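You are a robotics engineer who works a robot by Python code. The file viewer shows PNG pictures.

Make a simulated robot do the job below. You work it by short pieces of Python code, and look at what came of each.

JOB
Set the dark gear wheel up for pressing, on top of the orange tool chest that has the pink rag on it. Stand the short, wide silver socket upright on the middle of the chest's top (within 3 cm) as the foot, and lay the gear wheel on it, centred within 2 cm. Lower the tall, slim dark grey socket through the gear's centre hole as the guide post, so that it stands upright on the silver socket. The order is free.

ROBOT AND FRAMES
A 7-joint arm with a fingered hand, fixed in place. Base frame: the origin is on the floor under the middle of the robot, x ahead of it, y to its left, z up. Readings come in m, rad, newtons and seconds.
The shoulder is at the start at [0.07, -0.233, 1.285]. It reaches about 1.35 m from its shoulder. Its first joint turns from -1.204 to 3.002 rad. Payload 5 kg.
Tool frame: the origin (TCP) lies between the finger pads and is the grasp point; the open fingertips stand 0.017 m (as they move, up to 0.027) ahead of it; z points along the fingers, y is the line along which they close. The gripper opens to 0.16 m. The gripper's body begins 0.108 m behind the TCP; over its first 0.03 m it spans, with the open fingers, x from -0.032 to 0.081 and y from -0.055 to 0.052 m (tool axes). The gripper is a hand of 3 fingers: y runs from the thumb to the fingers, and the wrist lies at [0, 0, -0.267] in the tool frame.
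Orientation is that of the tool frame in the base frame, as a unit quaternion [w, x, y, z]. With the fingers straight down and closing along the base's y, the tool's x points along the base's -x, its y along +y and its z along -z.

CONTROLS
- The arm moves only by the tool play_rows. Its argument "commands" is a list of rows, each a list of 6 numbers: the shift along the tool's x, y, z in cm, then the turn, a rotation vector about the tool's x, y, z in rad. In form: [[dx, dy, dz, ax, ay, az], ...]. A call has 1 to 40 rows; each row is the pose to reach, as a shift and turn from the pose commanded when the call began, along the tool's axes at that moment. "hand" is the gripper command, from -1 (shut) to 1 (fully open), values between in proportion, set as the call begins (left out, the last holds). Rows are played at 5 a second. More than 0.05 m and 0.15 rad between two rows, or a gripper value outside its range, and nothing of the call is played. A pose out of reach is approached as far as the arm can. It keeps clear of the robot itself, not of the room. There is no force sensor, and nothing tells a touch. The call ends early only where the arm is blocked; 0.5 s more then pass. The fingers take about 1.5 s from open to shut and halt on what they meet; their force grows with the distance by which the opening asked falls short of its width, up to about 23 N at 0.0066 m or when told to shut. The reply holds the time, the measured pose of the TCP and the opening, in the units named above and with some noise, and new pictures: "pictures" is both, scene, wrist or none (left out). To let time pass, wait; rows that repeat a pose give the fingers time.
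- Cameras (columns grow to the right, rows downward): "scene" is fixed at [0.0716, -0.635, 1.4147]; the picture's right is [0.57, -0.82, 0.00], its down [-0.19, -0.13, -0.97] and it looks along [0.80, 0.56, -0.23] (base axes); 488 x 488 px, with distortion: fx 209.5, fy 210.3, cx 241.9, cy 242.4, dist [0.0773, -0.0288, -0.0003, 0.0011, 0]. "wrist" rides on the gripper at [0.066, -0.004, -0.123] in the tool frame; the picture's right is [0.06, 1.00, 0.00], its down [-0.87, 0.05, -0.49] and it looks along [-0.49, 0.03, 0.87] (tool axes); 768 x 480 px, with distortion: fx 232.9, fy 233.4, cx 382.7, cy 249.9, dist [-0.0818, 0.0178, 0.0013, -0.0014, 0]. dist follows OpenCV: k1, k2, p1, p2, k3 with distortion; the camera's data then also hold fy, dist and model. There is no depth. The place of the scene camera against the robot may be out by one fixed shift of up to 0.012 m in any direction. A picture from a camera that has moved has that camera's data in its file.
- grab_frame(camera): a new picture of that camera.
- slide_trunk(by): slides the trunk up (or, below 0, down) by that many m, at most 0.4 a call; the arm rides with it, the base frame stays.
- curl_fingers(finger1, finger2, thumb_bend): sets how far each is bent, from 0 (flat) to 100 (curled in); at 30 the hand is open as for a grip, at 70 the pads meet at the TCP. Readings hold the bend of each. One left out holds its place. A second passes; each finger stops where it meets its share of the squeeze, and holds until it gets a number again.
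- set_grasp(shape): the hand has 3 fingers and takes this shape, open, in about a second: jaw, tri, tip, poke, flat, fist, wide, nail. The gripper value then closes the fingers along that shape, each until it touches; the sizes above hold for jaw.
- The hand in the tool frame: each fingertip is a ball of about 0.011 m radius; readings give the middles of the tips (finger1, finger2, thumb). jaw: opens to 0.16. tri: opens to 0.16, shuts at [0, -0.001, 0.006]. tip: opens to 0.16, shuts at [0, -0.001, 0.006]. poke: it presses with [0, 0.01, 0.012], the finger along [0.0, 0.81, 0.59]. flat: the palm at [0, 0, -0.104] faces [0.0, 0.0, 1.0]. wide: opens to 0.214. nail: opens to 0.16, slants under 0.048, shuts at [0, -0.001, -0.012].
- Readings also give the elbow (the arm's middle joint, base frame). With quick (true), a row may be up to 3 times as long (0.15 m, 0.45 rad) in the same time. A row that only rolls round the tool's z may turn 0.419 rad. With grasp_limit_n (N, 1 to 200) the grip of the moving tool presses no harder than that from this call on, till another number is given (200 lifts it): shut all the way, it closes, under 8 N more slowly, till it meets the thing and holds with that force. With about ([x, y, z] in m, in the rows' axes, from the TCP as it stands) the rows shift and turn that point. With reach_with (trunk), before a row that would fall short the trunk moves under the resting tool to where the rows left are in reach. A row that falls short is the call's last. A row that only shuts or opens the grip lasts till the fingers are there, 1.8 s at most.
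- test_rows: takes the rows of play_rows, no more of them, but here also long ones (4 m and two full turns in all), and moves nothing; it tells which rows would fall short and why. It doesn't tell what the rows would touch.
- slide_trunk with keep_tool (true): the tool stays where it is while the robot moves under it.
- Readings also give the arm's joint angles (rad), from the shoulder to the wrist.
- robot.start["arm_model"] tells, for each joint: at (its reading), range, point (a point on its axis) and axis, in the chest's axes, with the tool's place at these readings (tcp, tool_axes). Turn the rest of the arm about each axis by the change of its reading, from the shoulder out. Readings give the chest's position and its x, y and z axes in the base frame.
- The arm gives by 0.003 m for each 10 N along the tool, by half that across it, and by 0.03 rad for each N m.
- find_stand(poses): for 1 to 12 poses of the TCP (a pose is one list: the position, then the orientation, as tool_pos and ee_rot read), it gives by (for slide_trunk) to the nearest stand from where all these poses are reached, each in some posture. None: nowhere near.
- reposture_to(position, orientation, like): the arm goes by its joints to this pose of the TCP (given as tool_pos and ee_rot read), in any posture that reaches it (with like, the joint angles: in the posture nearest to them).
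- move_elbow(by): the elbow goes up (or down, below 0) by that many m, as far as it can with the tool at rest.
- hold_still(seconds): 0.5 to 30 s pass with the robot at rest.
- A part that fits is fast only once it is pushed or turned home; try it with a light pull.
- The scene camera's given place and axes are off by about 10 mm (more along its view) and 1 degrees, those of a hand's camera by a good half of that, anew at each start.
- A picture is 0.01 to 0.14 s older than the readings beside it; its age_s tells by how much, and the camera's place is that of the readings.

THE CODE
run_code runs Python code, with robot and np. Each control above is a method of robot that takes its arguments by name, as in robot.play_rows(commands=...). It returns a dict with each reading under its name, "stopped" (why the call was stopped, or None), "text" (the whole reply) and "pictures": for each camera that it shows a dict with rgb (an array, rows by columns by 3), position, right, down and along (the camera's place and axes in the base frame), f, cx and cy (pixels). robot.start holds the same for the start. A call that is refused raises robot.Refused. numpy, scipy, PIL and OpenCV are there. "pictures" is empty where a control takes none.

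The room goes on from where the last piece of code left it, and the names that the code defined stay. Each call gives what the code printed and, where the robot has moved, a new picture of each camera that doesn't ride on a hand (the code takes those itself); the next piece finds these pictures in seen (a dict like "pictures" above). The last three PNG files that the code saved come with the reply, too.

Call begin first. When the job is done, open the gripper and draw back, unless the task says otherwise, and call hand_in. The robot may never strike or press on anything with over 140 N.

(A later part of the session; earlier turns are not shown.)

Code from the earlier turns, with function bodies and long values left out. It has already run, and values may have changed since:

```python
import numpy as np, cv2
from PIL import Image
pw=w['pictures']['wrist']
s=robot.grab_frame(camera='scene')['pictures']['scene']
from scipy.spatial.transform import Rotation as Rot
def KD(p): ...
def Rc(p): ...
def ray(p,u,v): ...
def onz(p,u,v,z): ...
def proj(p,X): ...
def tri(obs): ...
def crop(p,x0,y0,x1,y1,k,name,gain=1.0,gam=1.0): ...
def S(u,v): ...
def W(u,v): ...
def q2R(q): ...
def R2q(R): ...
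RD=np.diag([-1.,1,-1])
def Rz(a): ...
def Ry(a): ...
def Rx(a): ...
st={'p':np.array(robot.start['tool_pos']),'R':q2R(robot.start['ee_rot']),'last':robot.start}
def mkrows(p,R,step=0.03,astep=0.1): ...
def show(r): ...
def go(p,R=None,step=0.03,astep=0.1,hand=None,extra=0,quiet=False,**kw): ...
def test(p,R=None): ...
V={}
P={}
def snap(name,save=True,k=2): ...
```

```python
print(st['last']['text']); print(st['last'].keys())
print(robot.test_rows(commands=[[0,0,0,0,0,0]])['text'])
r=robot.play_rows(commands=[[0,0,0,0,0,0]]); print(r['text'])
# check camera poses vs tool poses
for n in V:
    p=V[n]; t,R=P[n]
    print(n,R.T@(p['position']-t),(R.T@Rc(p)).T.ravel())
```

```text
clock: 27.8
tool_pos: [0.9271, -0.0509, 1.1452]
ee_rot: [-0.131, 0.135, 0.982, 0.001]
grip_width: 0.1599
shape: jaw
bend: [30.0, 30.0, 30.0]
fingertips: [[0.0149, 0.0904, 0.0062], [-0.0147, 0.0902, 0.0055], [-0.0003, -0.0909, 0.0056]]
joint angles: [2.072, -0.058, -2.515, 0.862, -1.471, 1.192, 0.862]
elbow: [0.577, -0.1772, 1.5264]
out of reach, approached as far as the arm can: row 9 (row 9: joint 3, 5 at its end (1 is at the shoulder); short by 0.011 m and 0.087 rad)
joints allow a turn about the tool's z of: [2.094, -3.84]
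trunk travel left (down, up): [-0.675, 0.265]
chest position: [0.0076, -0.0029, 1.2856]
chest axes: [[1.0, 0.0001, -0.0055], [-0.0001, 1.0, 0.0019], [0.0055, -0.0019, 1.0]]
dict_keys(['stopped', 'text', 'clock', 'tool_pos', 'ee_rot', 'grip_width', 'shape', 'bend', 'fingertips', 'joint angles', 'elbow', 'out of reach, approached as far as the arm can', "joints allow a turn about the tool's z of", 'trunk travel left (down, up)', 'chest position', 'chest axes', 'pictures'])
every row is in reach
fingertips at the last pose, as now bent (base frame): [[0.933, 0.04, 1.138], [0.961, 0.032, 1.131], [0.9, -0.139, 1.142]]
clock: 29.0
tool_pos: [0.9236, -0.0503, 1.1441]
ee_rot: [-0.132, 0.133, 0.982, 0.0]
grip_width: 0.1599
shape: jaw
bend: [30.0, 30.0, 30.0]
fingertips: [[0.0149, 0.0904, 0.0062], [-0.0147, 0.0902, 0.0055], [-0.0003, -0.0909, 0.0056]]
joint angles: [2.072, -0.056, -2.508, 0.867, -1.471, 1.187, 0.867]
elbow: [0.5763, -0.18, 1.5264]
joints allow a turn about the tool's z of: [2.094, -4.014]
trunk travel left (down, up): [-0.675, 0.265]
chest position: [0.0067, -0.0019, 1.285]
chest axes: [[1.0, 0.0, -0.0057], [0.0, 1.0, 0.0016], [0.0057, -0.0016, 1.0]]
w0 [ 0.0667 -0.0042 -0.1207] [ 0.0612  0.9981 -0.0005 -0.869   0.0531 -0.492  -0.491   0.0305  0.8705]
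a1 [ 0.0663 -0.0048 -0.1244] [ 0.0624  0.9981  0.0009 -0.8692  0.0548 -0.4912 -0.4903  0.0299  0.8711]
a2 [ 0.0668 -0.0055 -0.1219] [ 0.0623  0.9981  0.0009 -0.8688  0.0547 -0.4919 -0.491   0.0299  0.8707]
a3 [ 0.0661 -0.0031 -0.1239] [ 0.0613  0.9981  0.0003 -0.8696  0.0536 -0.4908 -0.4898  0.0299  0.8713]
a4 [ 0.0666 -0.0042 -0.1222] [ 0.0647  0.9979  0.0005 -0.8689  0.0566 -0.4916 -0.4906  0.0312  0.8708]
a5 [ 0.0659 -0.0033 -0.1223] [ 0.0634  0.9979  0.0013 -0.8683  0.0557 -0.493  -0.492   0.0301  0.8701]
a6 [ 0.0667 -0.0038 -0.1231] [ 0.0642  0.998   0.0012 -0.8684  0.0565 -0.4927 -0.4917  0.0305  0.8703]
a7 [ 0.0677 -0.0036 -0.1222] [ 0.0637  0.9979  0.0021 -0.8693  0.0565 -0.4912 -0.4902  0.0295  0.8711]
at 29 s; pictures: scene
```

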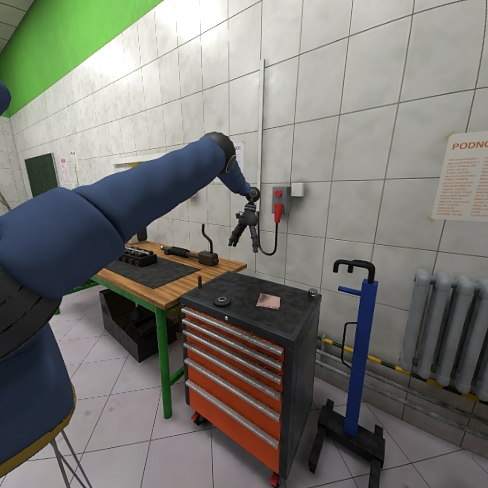

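```python
from scipy.optimize import least_squares
def sync():
    r=st['last']; st['p']=np.array(r['tool_pos']); st['R']=q2R(r['ee_rot'])
st['last']=r; sync()
_go=go
def go(p,R=None,**kw):
    r=_go(p,R,**kw)
    for k in r:
        if 'out of reach' in k:
            print(r['text']); sync(); raise RuntimeError('short')
    return r
obs={
'mFR':{'w0':(232,423),'a1':(456,325),'a2':(547,23),'a3':(19,33),'a5':(1236,182),'a6':(501,610),'a7':(371,325)},
'mFL':{'w0':(978,439),'a1':(1047,343),'a3':(1041,91),'a4':(994,500),'a5':(570,516),'a7':(1053,136)},
'mBL':{'a3':(924,592),'a4':(673,634),'a5':(164,43),'a6':(1197,335)},
'oFR':{'w0':(196,393),'a1':(432,298),'a5':(1265,202),'a6':(478,612),'a7':(343,306)},
'oFL':{'w0':(1010,410),'a1':(1072,320),'a3':(1083,44),'a5':(571,541),'a7':(1073,99)},
'oBL':{'w0':(906,750),'a1':(967,639),'a3':(937,606),'a4':(670,648),'a5':(101,17),'a6':(1231,324)},
'gear':{'w0':(686,485),'a1':(829,372),'a2':(1177,117),'a3':(671,127),'a4':(892,314),'a5':(755,381),'a6':(669,329),'a7':(789,236)},
'post':{'w0':(971,601),'a3':(1046,274),'a4':(918,577),'a6':(962,48),'a7':(1120,248)},
'foot':{'a1':(532,621),'a2':(622,566),'a4':(176,53),'a6':(785,741),'a7':(510,698)},
'tblB':{'a1':(926,722),'a3':(893,722),'a4':(530,692)},
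'tmat':{'a2':(1390,550),'a4':(781,716),'a5':(73,284),'a7':(1298,502)},
}
obs.pop('tblB')
def cal(p,c,dv=None):
    q=dict(p); R=Rc(p); R2=R@Rot.from_rotvec(c[3:6]).as_matrix(); pos=np.array(p['position'])+R@c[:3]
    if dv is not None:
        pos=pos+dv[:3]; R2=Rot.from_rotvec(dv[3:]).as_matrix()@R2
    q['position']=pos;q['right'],q['down'],q['along']=R2.T; return q
h=lambda uv:((uv[0]+.5)/2-.5,(uv[1]+.5)/2-.5)
names=list(obs); vn=list(V)
X0=np.array([tri([(V[v],*h(uv)) for v,uv in obs[n].items()])[0] for n in names])
def res(x):
    c=x[:6]; dv=x[6:6+6*len(vn)].reshape(-1,6); X=x[6+6*len(vn):].reshape(-1,3)
    C={v:cal(V[v],c,dv[i]) for i,v in enumerate(vn)}
    o=[]
    for n,Xn in zip(names,X):
        for v,uv in obs[n].items(): o+=list((proj(C[v],Xn)[0]-h(uv))/0.5)
    return np.r_[o,c[:3]/0.005,c[3:]/0.01,(dv/[.0007,.0007,.0007,.0015,.0015,.0015]).ravel()]
sol=least_squares(res,np.r_[np.zeros(6+6*len(vn)),X0.ravel()],loss='soft_l1')
c=sol.x[:6]; print('cal',c); cov=np.linalg.inv(sol.jac.T@sol.jac); print(np.sqrt(np.diag(cov))[:6])
X=dict(zip(names,sol.x[6+6*len(vn):].reshape(-1,3)))
for n,x0 in zip(names,X0): print(n,X[n],x0)
no=sum(len(o) for o in obs.values())*2
print('rms px',np.sqrt(np.mean(sol.fun[:no]**2))*.5, np.abs(sol.fun[:no]).max()*.5)
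print(sol.x[6:6+6*len(vn)].reshape(-1,6))
print('centre',(X['oFR']+X['oBL'])/2,(X['mFR']+X['mBL'])/2)
```

```text
cal [ 0.0033  0.0065  0.0045 -0.0118  0.0035 -0.0046]
[0.0007 0.002  0.0035 0.0016 0.0017 0.0027]
mFR [ 0.7818 -0.383   0.8654] [ 0.7699 -0.3928  0.857 ]
mFL [0.7598 0.2166 0.8667] [0.7528 0.2209 0.852 ]
mBL [1.1545 0.2285 0.8709] [1.1937 0.2554 0.8187]
oFR [ 0.7587 -0.4054  0.8621] [ 0.7471 -0.4231  0.845 ]
oFL [0.7348 0.2356 0.8653] [0.727  0.2401 0.8543]
oBL [1.1786 0.2542 0.8632] [1.2038 0.2686 0.8298]
gear [ 0.8024 -0.0075  0.8909] [ 0.7943 -0.0098  0.8807]
post [0.862  0.2132 0.9382] [0.8556 0.2166 0.9288]
foot [ 1.1491 -0.3568  0.9017] [ 1.1497 -0.3722  0.885 ]
tmat [1.1274 0.4786 0.8387] [1.1178 0.451  0.8509]
rms px 0.29261065175107853 0.9302394524676743
[[-0.0003  0.0001  0.001  -0.0001 -0.0001 -0.0006]
 [ 0.      0.0004  0.0001  0.0003 -0.0002  0.0004]
 [ 0.0002  0.      0.0001  0.     -0.0003 -0.001 ]
 [ 0.     -0.     -0.0008 -0.0004  0.0004  0.0004]
 [-0.0002  0.0002 -0.0004  0.0012  0.0008  0.0011]
 [ 0.0003  0.      0.0005  0.     -0.0013  0.0005]
 [ 0.0001 -0.0003 -0.0006 -0.0002  0.0001 -0.0006]
 [-0.0001 -0.0004  0.0001 -0.0003 -0.0002 -0.    ]]
centre [ 0.9686 -0.0756  0.8627] [ 0.9681 -0.0773  0.8682]
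at 29 s; pictures: none, as the robot has not moved
```

```python
go([0.85,-0.02,1.12],Ry(-10)@RD,extra=1)
go([0.74,0.0,1.00],Ry(-35)@RD,extra=3); snap('b1')
go([0.80,0.0,1.06],Ry(-10)@RD,extra=0)
go([0.80,-0.005,0.97],RD,extra=3); snap('b2')
go([0.82,0.05,1.04],RD)
go([0.80,0.20,1.01],Ry(-20)@RD,extra=3); snap('b3')
print(st['last']['text'])
```

```text
t 31.5 pos [0.8508, -0.0207, 1.1199] err [ 0.8 -0.7 -0.1] rerr [-0.001  0.    -0.006] w 0.1599 stop None
t 33.4 pos [0.7431, -0.0008, 0.9998] err [ 3.1 -0.8 -0.2] rerr [ 0.001  0.003 -0.004] w 0.1599 stop None
t 34.9 pos [0.8038, -0.0004, 1.0583] err [ 3.8 -0.4 -1.7] rerr [-0.     0.002  0.002] w 0.1599 stop None
t 36.5 pos [0.8027, -0.0064, 0.9699] err [ 2.7 -1.4 -0.1] rerr [ 0.004  0.002 -0.002] w 0.1599 stop None
t 37.8 pos [0.8218, 0.0508, 1.0383] err [ 1.8  0.8 -1.7] rerr [ 0.004  0.002 -0.002] w 0.1599 stop None
t 40.0 pos [0.8008, 0.2006, 1.0121] err [0.8 0.6 2.1] rerr [ 0.003  0.001 -0.004] w 0.1599 stop None
clock: 40.0
tool_pos: [0.8008, 0.2006, 1.0121]
ee_rot: [0.173, 0.002, 0.985, 0.001]
grip_width: 0.1599
shape: jaw
bend: [30.0, 30.0, 30.0]
fingertips: [[0.0149, 0.0904, 0.0062], [-0.0147, 0.0902, 0.0055], [-0.0003, -0.0909, 0.0056]]
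joint angles: [2.04, -0.038, -2.042, 1.63, -1.091, 0.089, 1.665]
elbow: [0.5783, -0.1772, 1.5217]
joints allow a turn about the tool's z of: [1.396, -2.967]
trunk travel left (down, up): [-0.675, 0.265]
chest position: [0.0055, -0.0018, 1.2839]
chest axes: [[1.0, 0.0002, -0.0049], [-0.0002, 1.0, 0.0009], [0.0049, -0.0009, 1.0]]
at 40 s; pictures: scene, b1.png, b2.png, b3.png
```

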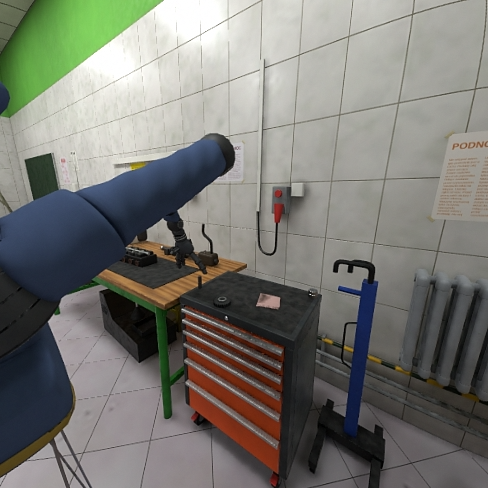

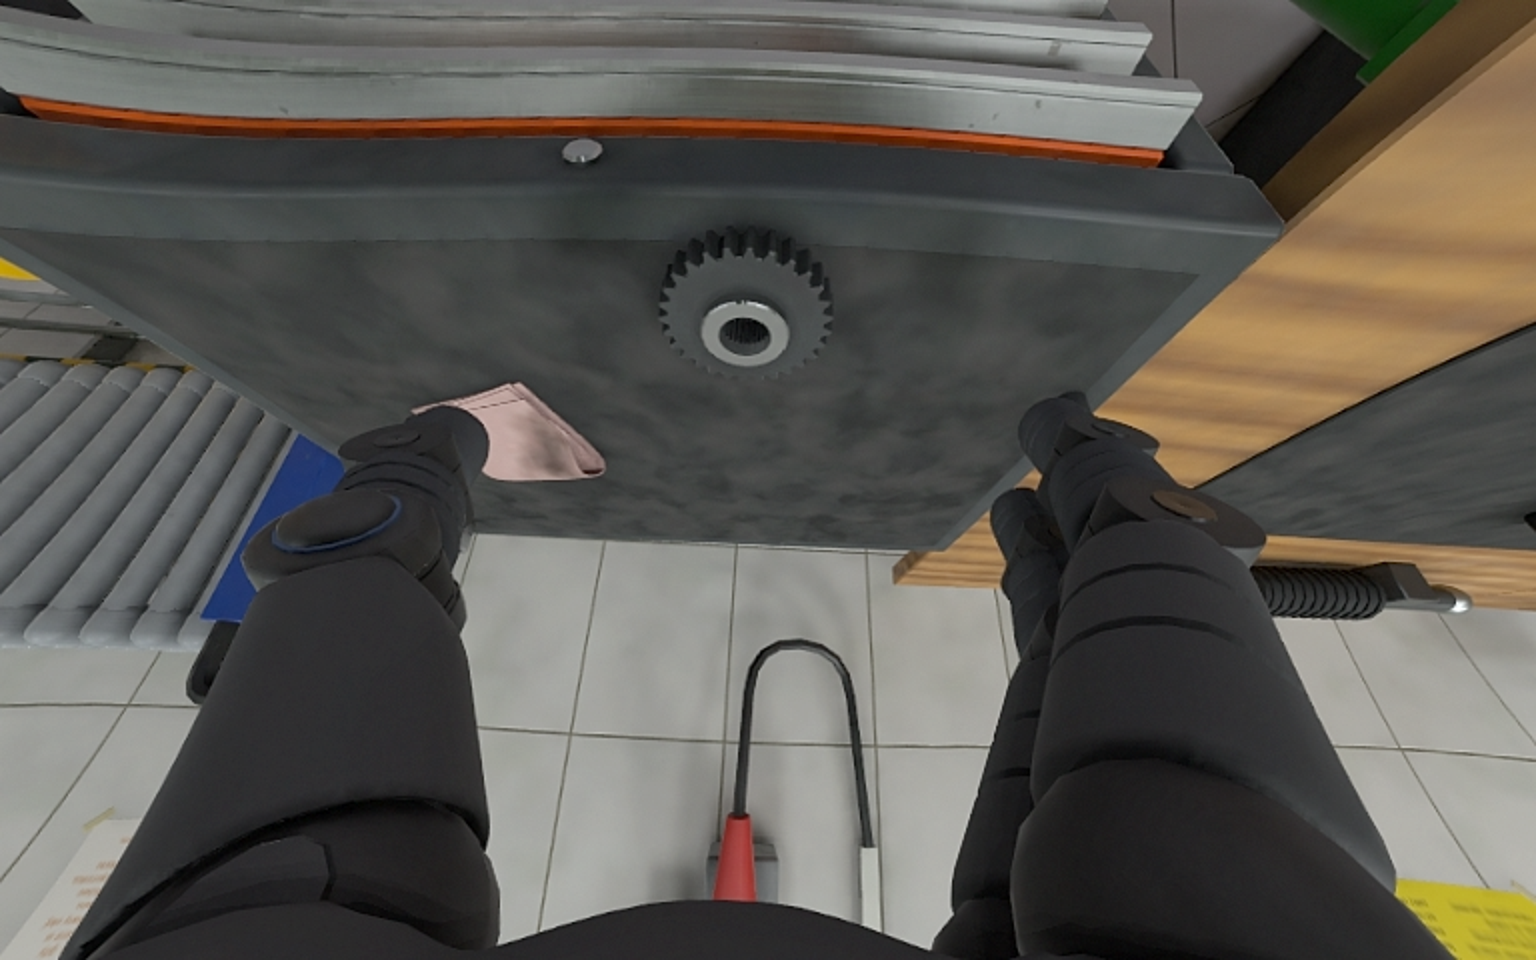

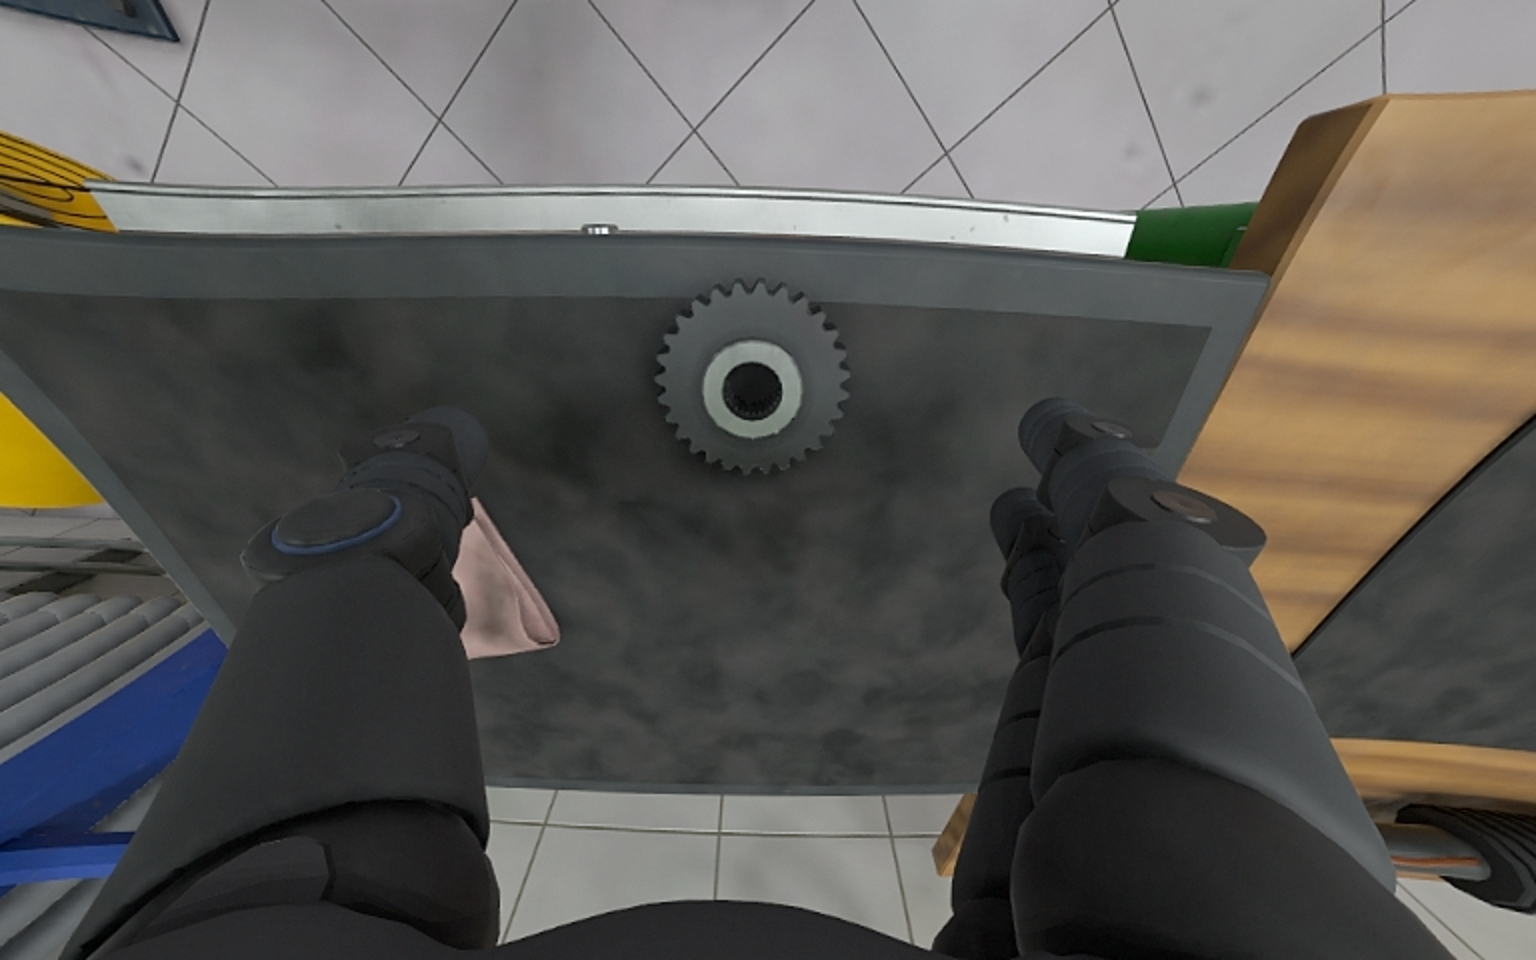

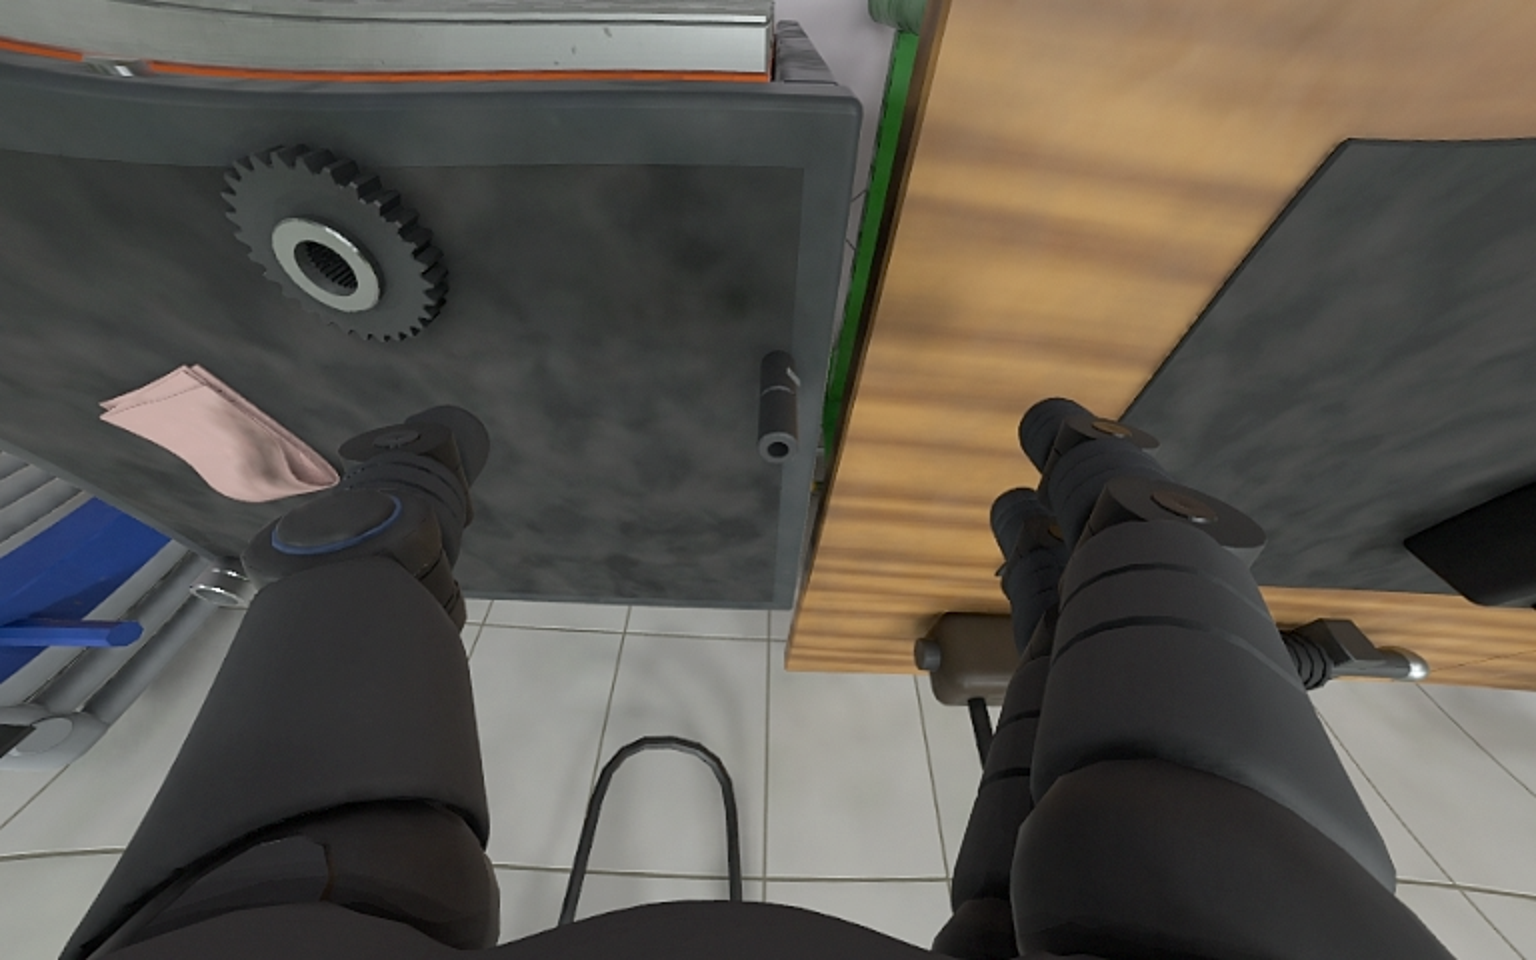

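```python
obs['mFL'].update({'b1':(1199,274),'b2':(1213,327),'b3':(804,167)})
obs['gear'].update({'b1':(745,334),'b2':(753,390),'b3':(326,266)})
obs['post'].update({'b3':(778,448)})
obs['mBL'].update({'b3':(775,597)})
obs['peg']={'a3':(187,622),'a6':(760,815),'b3':(126,633)}
def bundle():
    global names,vn,c,X,DV
    names=list(obs); vn=[v for v in V if any(v in o for o in obs.values())]
    X0=np.array([tri([(cal(V[v],c),*h(uv)) for v,uv in obs[n].items()])[0] for n in names])
    sol=least_squares(res,np.r_[c,np.zeros(6*len(vn)),X0.ravel()],loss='soft_l1')
    c=sol.x[:6]; print('cal',c); cov=np.linalg.inv(sol.jac.T@sol.jac); print(np.sqrt(np.diag(cov))[:6])
    X=dict(zip(names,sol.x[6+6*len(vn):].reshape(-1,3)))
    DV=dict(zip(vn,sol.x[6:6+6*len(vn)].reshape(-1,6)))
    for n in names: print(n,X[n])
    no=sum(len(o) for o in obs.values())*2
    print('rms px',np.sqrt(np.mean(sol.fun[:no]**2))*.5, np.abs(sol.fun[:no]).max()*.5)
bundle()
# mean nominal camera in tool frame
tn=np.mean([P[n][1].T@(V[n]['position']-P[n][0]) for n in V],0)
Rn=Rot.from_matrix([P[n][1].T@Rc(V[n]) for n in V]).mean().as_matrix()
def toolcam():
    p=dict(V['w0']); p['position']=tn; p['right'],p['down'],p['along']=Rn.T; return cal(p,c)
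tc=toolcam(); print(tn,tc['position'])
def overlay(p,curves,box,k,name,gam=0.7):
    x0,y0,x1,y1=box
    a=(p['rgb'][y0:y1,x0:x1]/255.)**gam
    im=np.array(Image.fromarray((a*255).astype(np.uint8)).resize(((x1-x0)*k,(y1-y0)*k),Image.BICUBIC))
    for cv_ in curves:
        for u,v in cv_:
            cv2.circle(im,(int(round((u-x0+.5)*k-.5)),int(round((v-y0+.5)*k-.5))),1,(255,0,0),-1)
    Image.fromarray(im).save(name)
def circ(C,r,n=40,ax=(0,0,1)):
    ax=np.array(ax,float);ax/=np.linalg.norm(ax); a=np.cross(ax,[0.3,1,0.1]);a/=np.linalg.norm(a);b=np.cross(ax,a)
    t=np.linspace(0,2*np.pi,n,endpoint=False); return np.array(C)+r*(np.outer(np.cos(t),a)+np.outer(np.sin(t),b))
cur=[proj(tc,circ(f,0.011,ax=np.array(f)-tc['position'])) for f in st['last']['fingertips']]
overlay(V['a5'],cur,(150,170,600,310),4,'o.png')
```

```text
cal [ 0.0038  0.0052  0.0063 -0.0125  0.0018 -0.0027]
[0.0006 0.0011 0.0015 0.0016 0.0015 0.0023]
mFR [ 0.781  -0.3822  0.8641]
mFL [0.7603 0.2166 0.8647]
mBL [1.1604 0.2326 0.861 ]
oFR [ 0.7579 -0.4046  0.8606]
oFL [0.7355 0.2358 0.8634]
oBL [1.1793 0.2536 0.8608]
gear [ 0.8026 -0.0073  0.8892]
post [0.8625 0.2129 0.9369]
foot [ 1.1484 -0.3573  0.8997]
tmat [1.1284 0.4775 0.8368]
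peg [ 1.1934 -0.4746  0.9285]
rms px 0.349097971659591 1.403761351342098
[ 0.0668 -0.0039 -0.1224] [ 0.0593  0.0003 -0.1195]
at 40 s; pictures: o.png
```

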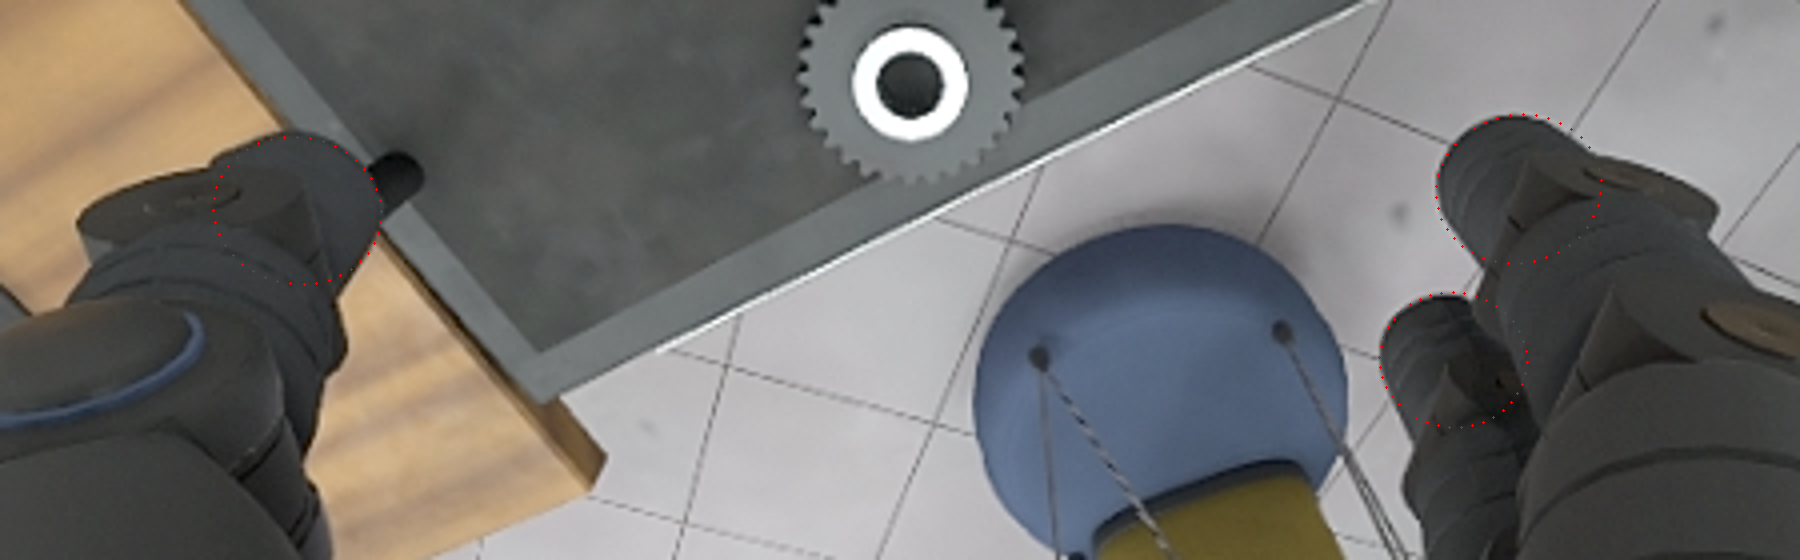

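```python
for uv in [(335,268),(339,289),(372,266)]:
    o,d=ray(s,*uv); print(o+d*(1.19-o[0])/d[0])
print('scene check foot',proj(s,X['foot']),proj(s,X['peg']))
RF=Ry(-15)@RD
go([0.85,0.05,1.08],RF)
go([1.02,-0.30,1.04],RF,extra=3); snap('c1')
print(st['last']['text'])
test([1.148,-0.357,0.98],RF); test([1.148,-0.357,0.885],RF)
```

```text
[ 1.19   -0.4374  1.0358]
[ 1.19   -0.4655  0.9281]
[ 1.19   -0.5899  1.0789]
scene check foot [[314.4853 291.3647]] [[341.0944 289.1652]]
t 41.7 pos [0.8507, 0.0494, 1.0796] err [ 0.7 -0.6 -0.4] rerr [ 0.004 -0.003  0.001] w 0.1599 stop None
t 45.1 pos [1.0194, -0.299, 1.0389] err [-0.6  1.  -1.1] rerr [ 0.002 -0.003  0.   ] w 0.1599 stop None
clock: 45.1
tool_pos: [1.0194, -0.299, 1.0389]
ee_rot: [0.132, 0.0, 0.991, 0.001]
grip_width: 0.1599
shape: jaw
bend: [30.0, 30.0, 30.0]
fingertips: [[0.0149, 0.0904, 0.0062], [-0.0147, 0.0902, 0.0055], [-0.0003, -0.0909, 0.0056]]
joint angles: [2.004, 0.511, -2.203, 1.29, -1.072, 0.281, 0.805]
elbow: [0.5363, -0.4815, 1.4728]
joints allow a turn about the tool's z of: [2.269, -4.014]
trunk travel left (down, up): [-0.675, 0.265]
chest position: [0.0063, -0.005, 1.2835]
chest axes: [[1.0, -0.0001, -0.0052], [0.0001, 1.0, 0.0036], [0.0052, -0.0036, 1.0]]
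every row is in reach
fingertips at the last pose, as now bent (base frame): [[1.137, -0.268, 0.97], [1.165, -0.268, 0.978], [1.15, -0.45, 0.975]]
every row is in reach
fingertips at the last pose, as now bent (base frame): [[1.137, -0.268, 0.875], [1.166, -0.268, 0.883], [1.15, -0.45, 0.88]]
at 45 s; pictures: scene, c1.png
```

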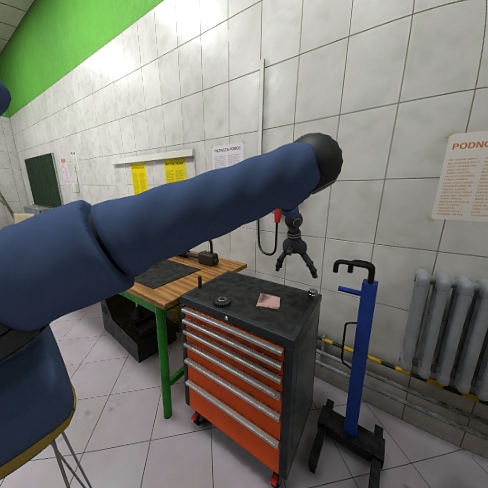

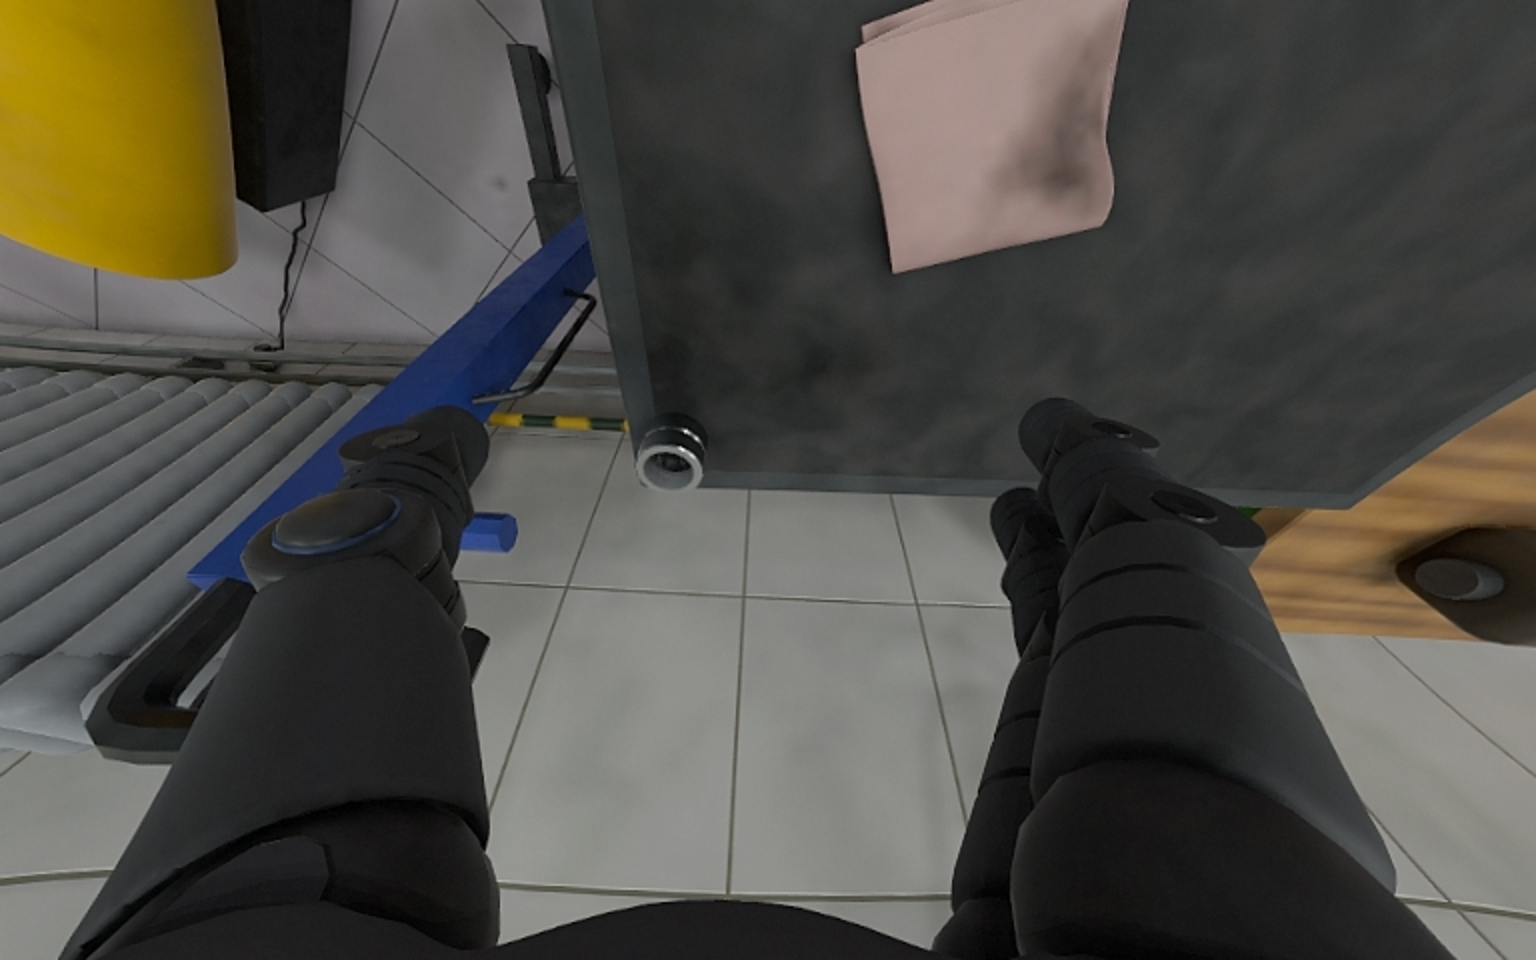

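```python
def hw(w): return w/0.08-1
F=X['foot'].copy()
G=np.array([F[0],F[1],0.888])
go(G-RF[:,2]*0.14+[-0.02,0.01,0],RF,hand=hw(0.085),extra=2)
go(G-RF[:,2]*0.07,RF,step=0.02,extra=3); p=snap('c2')
print(st['last']['text'])
q=cal(p,c)
uv=proj(q,F)[0]; print(uv)
u,v=map(int,uv)
overlay(q,[proj(q,circ(F,0.022)),proj(q,circ([F[0],F[1],0.864],0.022))],(u-70,v-70,u+70,v+50),8,'o.png')
```

```text
t 47.3 pos [1.0941, -0.3486, 1.0228] err [ 1.9 -1.3 -0.4] rerr [ 0.002 -0.003 -0.002] w 0.081 stop None
t 49.1 pos [1.1323, -0.3587, 0.9566] err [ 2.  -1.4  1. ] rerr [ 0.002 -0.003  0.   ] w 0.084 stop None
clock: 49.1
tool_pos: [1.1323, -0.3587, 0.9566]
ee_rot: [0.132, 0.0, 0.991, 0.001]
grip_width: 0.084
shape: jaw
bend: [49.0, 49.0, 49.0]
fingertips: [[0.015, 0.0515, 0.0063], [-0.015, 0.0518, 0.0065], [0.0003, -0.0533, 0.0053]]
joint angles: [1.775, 0.358, -2.192, 0.744, -1.052, 0.408, 0.517]
elbow: [0.5995, -0.4039, 1.3713]
joints allow a turn about the tool's z of: [2.967, -3.665]
trunk travel left (down, up): [-0.675, 0.265]
chest position: [0.0078, -0.0048, 1.2809]
chest axes: [[1.0, 0.0001, -0.0061], [-0.0001, 1.0, 0.0036], [0.0061, -0.0036, 1.0]]
[378.979 201.591]
at 49 s; pictures: scene, c2.png, o.png
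```

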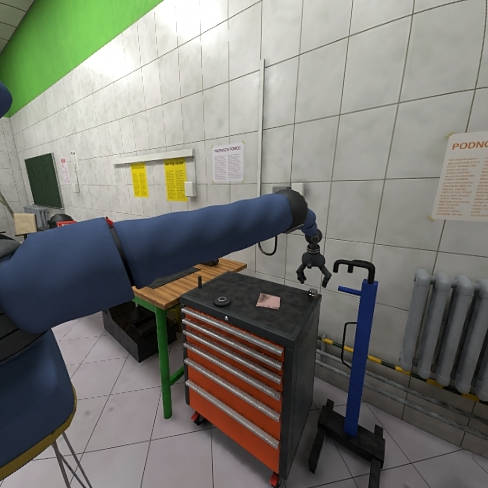

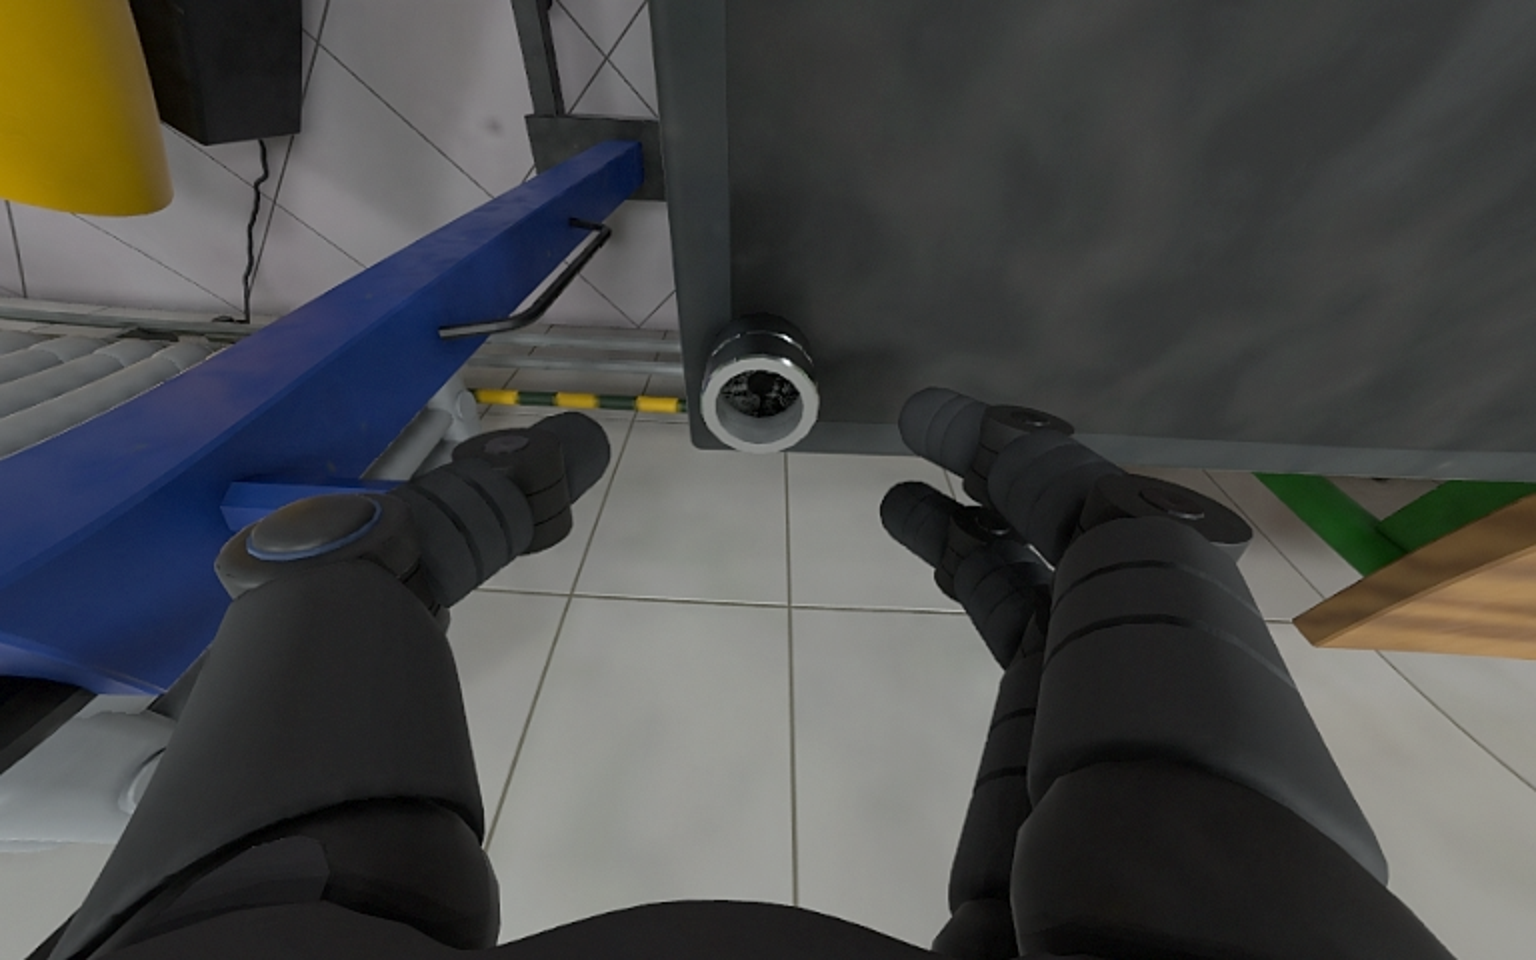

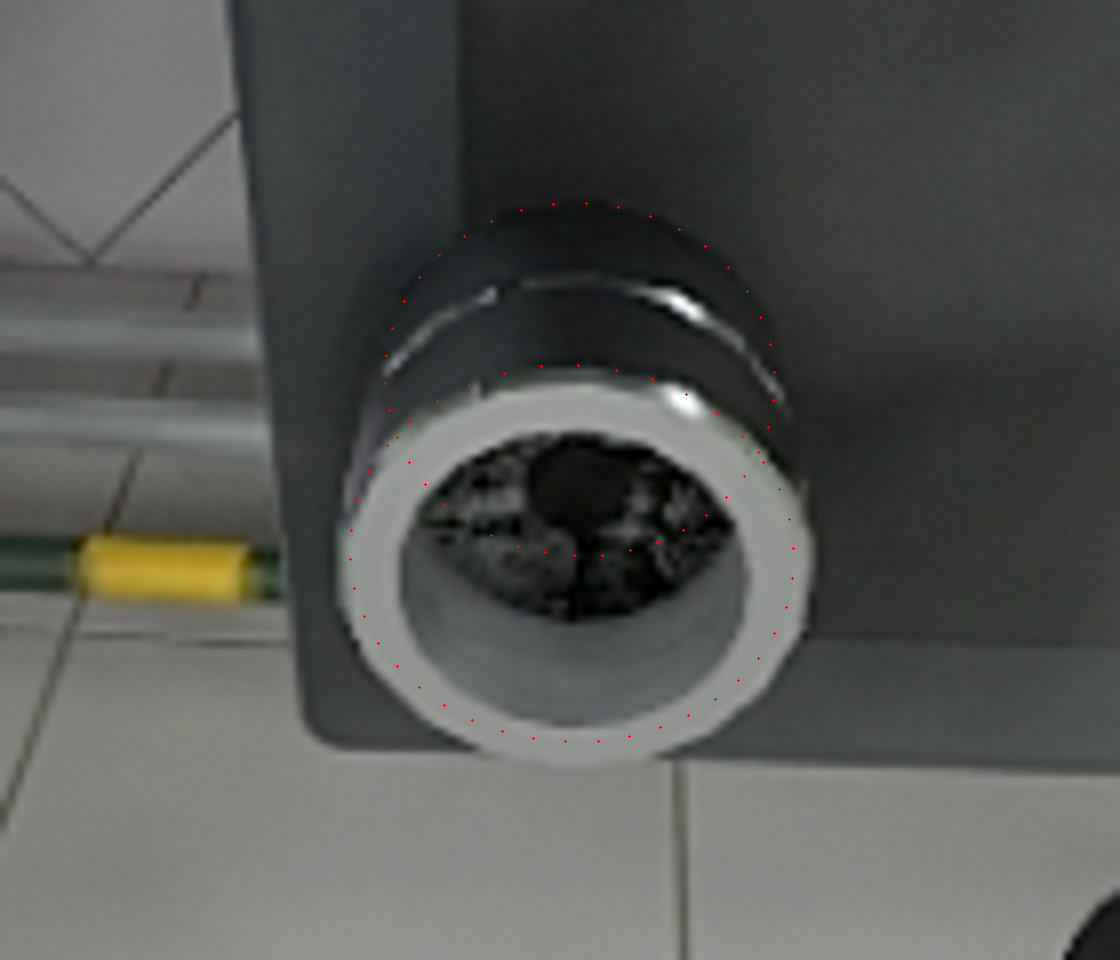

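```python
from scipy.ndimage import map_coordinates, gaussian_filter
def edgepts(q,C,r,sign,w=0.004,n=48,ax=(0,0,1),thr=8):
    g=gaussian_filter(q['rgb'].astype(float).mean(2),0.5)
    rs=np.linspace(r-w,r+w,41)
    UV=np.array([proj(q,circ(C,ri,n,ax)) for ri in rs])
    I=map_coordinates(g,[UV[...,1],UV[...,0]],order=3,mode='nearest')
    G_=np.gradient(I,axis=0)*sign
    out=[]
    for j in range(n):
        i=G_[:,j].argmax()
        if 1<i<39 and (I[min(i+6,40),j]-I[max(i-6,0),j])*sign>thr: out.append(UV[i,j])
    return np.array(out)
def fitring(views,C,radii,signs,w=0.003,fixz=False,it=3,fixr=False):
    C=np.array(C,float);radii=np.array(radii,float)
    Q=[cal(V[v],c,DV.get(v)) for v in views]
    for _ in range(it):
        E=[]
        for vi,q in enumerate(Q):
            for k,(r_,sg) in enumerate(zip(radii,signs)):
                for uv in edgepts(q,C,r_,sg,w):
                    o,d=ray(q,*uv);E.append(np.r_[o,d,k,vi])
        E=np.array(E); z0=C[2]; r0=radii.copy()
        def f(x):
            z=z0 if fixz else x[2]
            t=(z-E[:,2])/E[:,5]; Pp=E[:,:2]+E[:,3:5]*t[:,None]
            rr=r0 if fixr else x[3:]
            return (np.linalg.norm(Pp-x[:2],axis=1)-rr[E[:,6].astype(int)])/t*233
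        so=least_squares(f,np.r_[C,radii],loss='cauchy',f_scale=0.4)
        C=so.x[:3].copy();radii=so.x[3:].copy()
    print(views,'C',C,'r',radii,'n',len(E),'medres',np.median(np.abs(so.fun)).round(2))
    return C,radii
Cf,rf=fitring(['c2','c1','a2','a7','a4','a1'],F+[0.002,0,0],[0.017,0.0232],[1,-1])
for v in ['c2','c1']: fitring([v],Cf,rf,[1,-1],fixz=True)
Cg,rg=fitring(['b1','b2','b3','a3','a5','a6','a4','a7'],X['gear'],[0.0125,0.021],[1,-1])
for v in ['b1','b2','b3']: fitring([v],Cg,rg,[1,-1],fixz=True)
Cp,rp=fitring(['b3','a3','a6','a7','a4','w0'],X['post'],[0.005,0.009],[1,-1],w=0.002)
q=cal(V['b1'],c,DV['b1']); u,v=map(int,proj(q,Cg)[0])
overlay(q,[proj(q,circ(Cg,r_)) for r_ in rg]+[proj(q,circ([Cg[0],Cg[1],z],0.045,80)) for z in (0.864,0.884)],(u-60,v-65,u+60,v+35),10,'o1.png',gam=0.55)
q=cal(V['b3'],c,DV['b3']); u,v=map(int,proj(q,Cp)[0])
overlay(q,[proj(q,circ(Cp,r_,20)) for r_ in rp]+[proj(q,circ([Cp[0],Cp[1],z],rp[1],20)) for z in (0.864,)],(u-40,v-60,u+40,v+20),10,'o2.png',gam=0.55)
```

```text
['c2', 'c1', 'a2', 'a7', 'a4', 'a1'] C [ 1.1494 -0.3568  0.9009] r [0.0173 0.0231] n 521 medres 0.45
Traceback (most recent call last):
  File "code12", line 34, in <module>
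    for v in ['c2','c1']: fitring([v],Cf,rf,[1,-1],fixz=True)
                          ~~~~~~~^^^^^^^^^^^^^^^^^^^^^^^^^^^^
  File "code12", line 29, in fitring
    so=least_squares(f,np.r_[C,radii],loss='cauchy',f_scale=0.4)
  File "code12", line 26, in f
    t=(z-E[:,2])/E[:,5]; Pp=E[:,:2]+E[:,3:5]*t[:,None]
         ~^^^^^
IndexError: too many indices for array: array is 1-dimensional, but 2 were indexed
at 49 s; pictures: none, as the robot has not moved
```

```python
def fitring(views,C,radii,signs,w=0.003,fixz=False,it=3,fixr=False):
    C=np.array(C,float);radii=np.array(radii,float)
    Q=[cal(V[v],c,DV.get(v)) for v in views]
    for _ in range(it):
        E=[]
        for vi,q in enumerate(Q):
            for k,(r_,sg) in enumerate(zip(radii,signs)):
                for uv in edgepts(q,C,r_,sg,w):
                    o,d=ray(q,*uv);E.append(np.r_[o,d,k,vi])
        E=np.array(E); z0=C[2]; r0=radii.copy()
        def f(x):
            z=z0 if fixz else x[2]
            t=(z-E[:,2])/E[:,5]; Pp=E[:,:2]+E[:,3:5]*t[:,None]
            rr=r0 if fixr else x[3:]
            return np.r_[(np.linalg.norm(Pp-x[:2],axis=1)-rr[E[:,6].astype(int)])/t*233,x[2]-z0,x[3:]-r0]
        so=least_squares(f,np.r_[C,radii],loss='cauchy',f_scale=0.4,x_scale=0.001)
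        C=so.x[:3].copy();radii=so.x[3:].copy()
        if fixz: C[2]=z0
        if fixr: radii=r0
    print(views,'C',C,'r',radii,'n',len(E),'medres',np.median(np.abs(so.fun)).round(2))
    return C,radii
for v in ['c2','c1']: fitring([v],Cf,rf,[1,-1],fixz=True)
Cg,rg=fitring(['b1','b2','b3','a3','a5','a6','a4','a7'],X['gear'],[0.0125,0.021],[1,-1])
for v in ['b1','b2','b3']: fitring([v],Cg,rg,[1,-1],fixz=True)
Cp,rp=fitring(['b3','a3','a6','a7','a4','w0'],X['post'],[0.005,0.009],[1,-1],w=0.002)
q=cal(V['b1'],c,DV['b1']); u,v=map(int,proj(q,Cg)[0])
overlay(q,[proj(q,circ(Cg,r_)) for r_ in rg]+[proj(q,circ([Cg[0],Cg[1],z],0.045,80)) for z in (0.864,0.884)],(u-60,v-65,u+60,v+35),10,'o1.png',gam=0.55)
q=cal(V['b3'],c,DV['b3']); u,v=map(int,proj(q,Cp)[0])
overlay(q,[proj(q,circ(Cp,r_,20)) for r_ in rp]+[proj(q,circ([Cp[0],Cp[1],z],rp[1],20)) for z in (0.864,)],(u-40,v-60,u+40,v+20),10,'o2.png',gam=0.55)
```

```text
['c2'] C [ 1.15   -0.357   0.9009] r [0.0175 0.0228] n 96 medres 0.19
['c1'] C [ 1.1491 -0.3555  0.9009] r [0.0173 0.0228] n 83 medres 0.16
['b1', 'b2', 'b3', 'a3', 'a5', 'a6', 'a4', 'a7'] C [ 0.8031 -0.0075  0.8906] r [0.0131 0.0215] n 768 medres 0.2
['b1'] C [ 0.8029 -0.0071  0.8906] r [0.0132 0.0219] n 96 medres 0.16
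['b2'] C [ 0.8031 -0.0079  0.8906] r [0.0132 0.0215] n 96 medres 0.15
['b3'] C [ 0.8037 -0.0069  0.8906] r [0.0133 0.0217] n 96 medres 0.11
['b3', 'a3', 'a6', 'a7', 'a4', 'w0'] C [0.8627 0.2126 0.9378] r [0.0052 0.0094] n 461 medres 0.17
at 49 s; pictures: o1.png, o2.png
```

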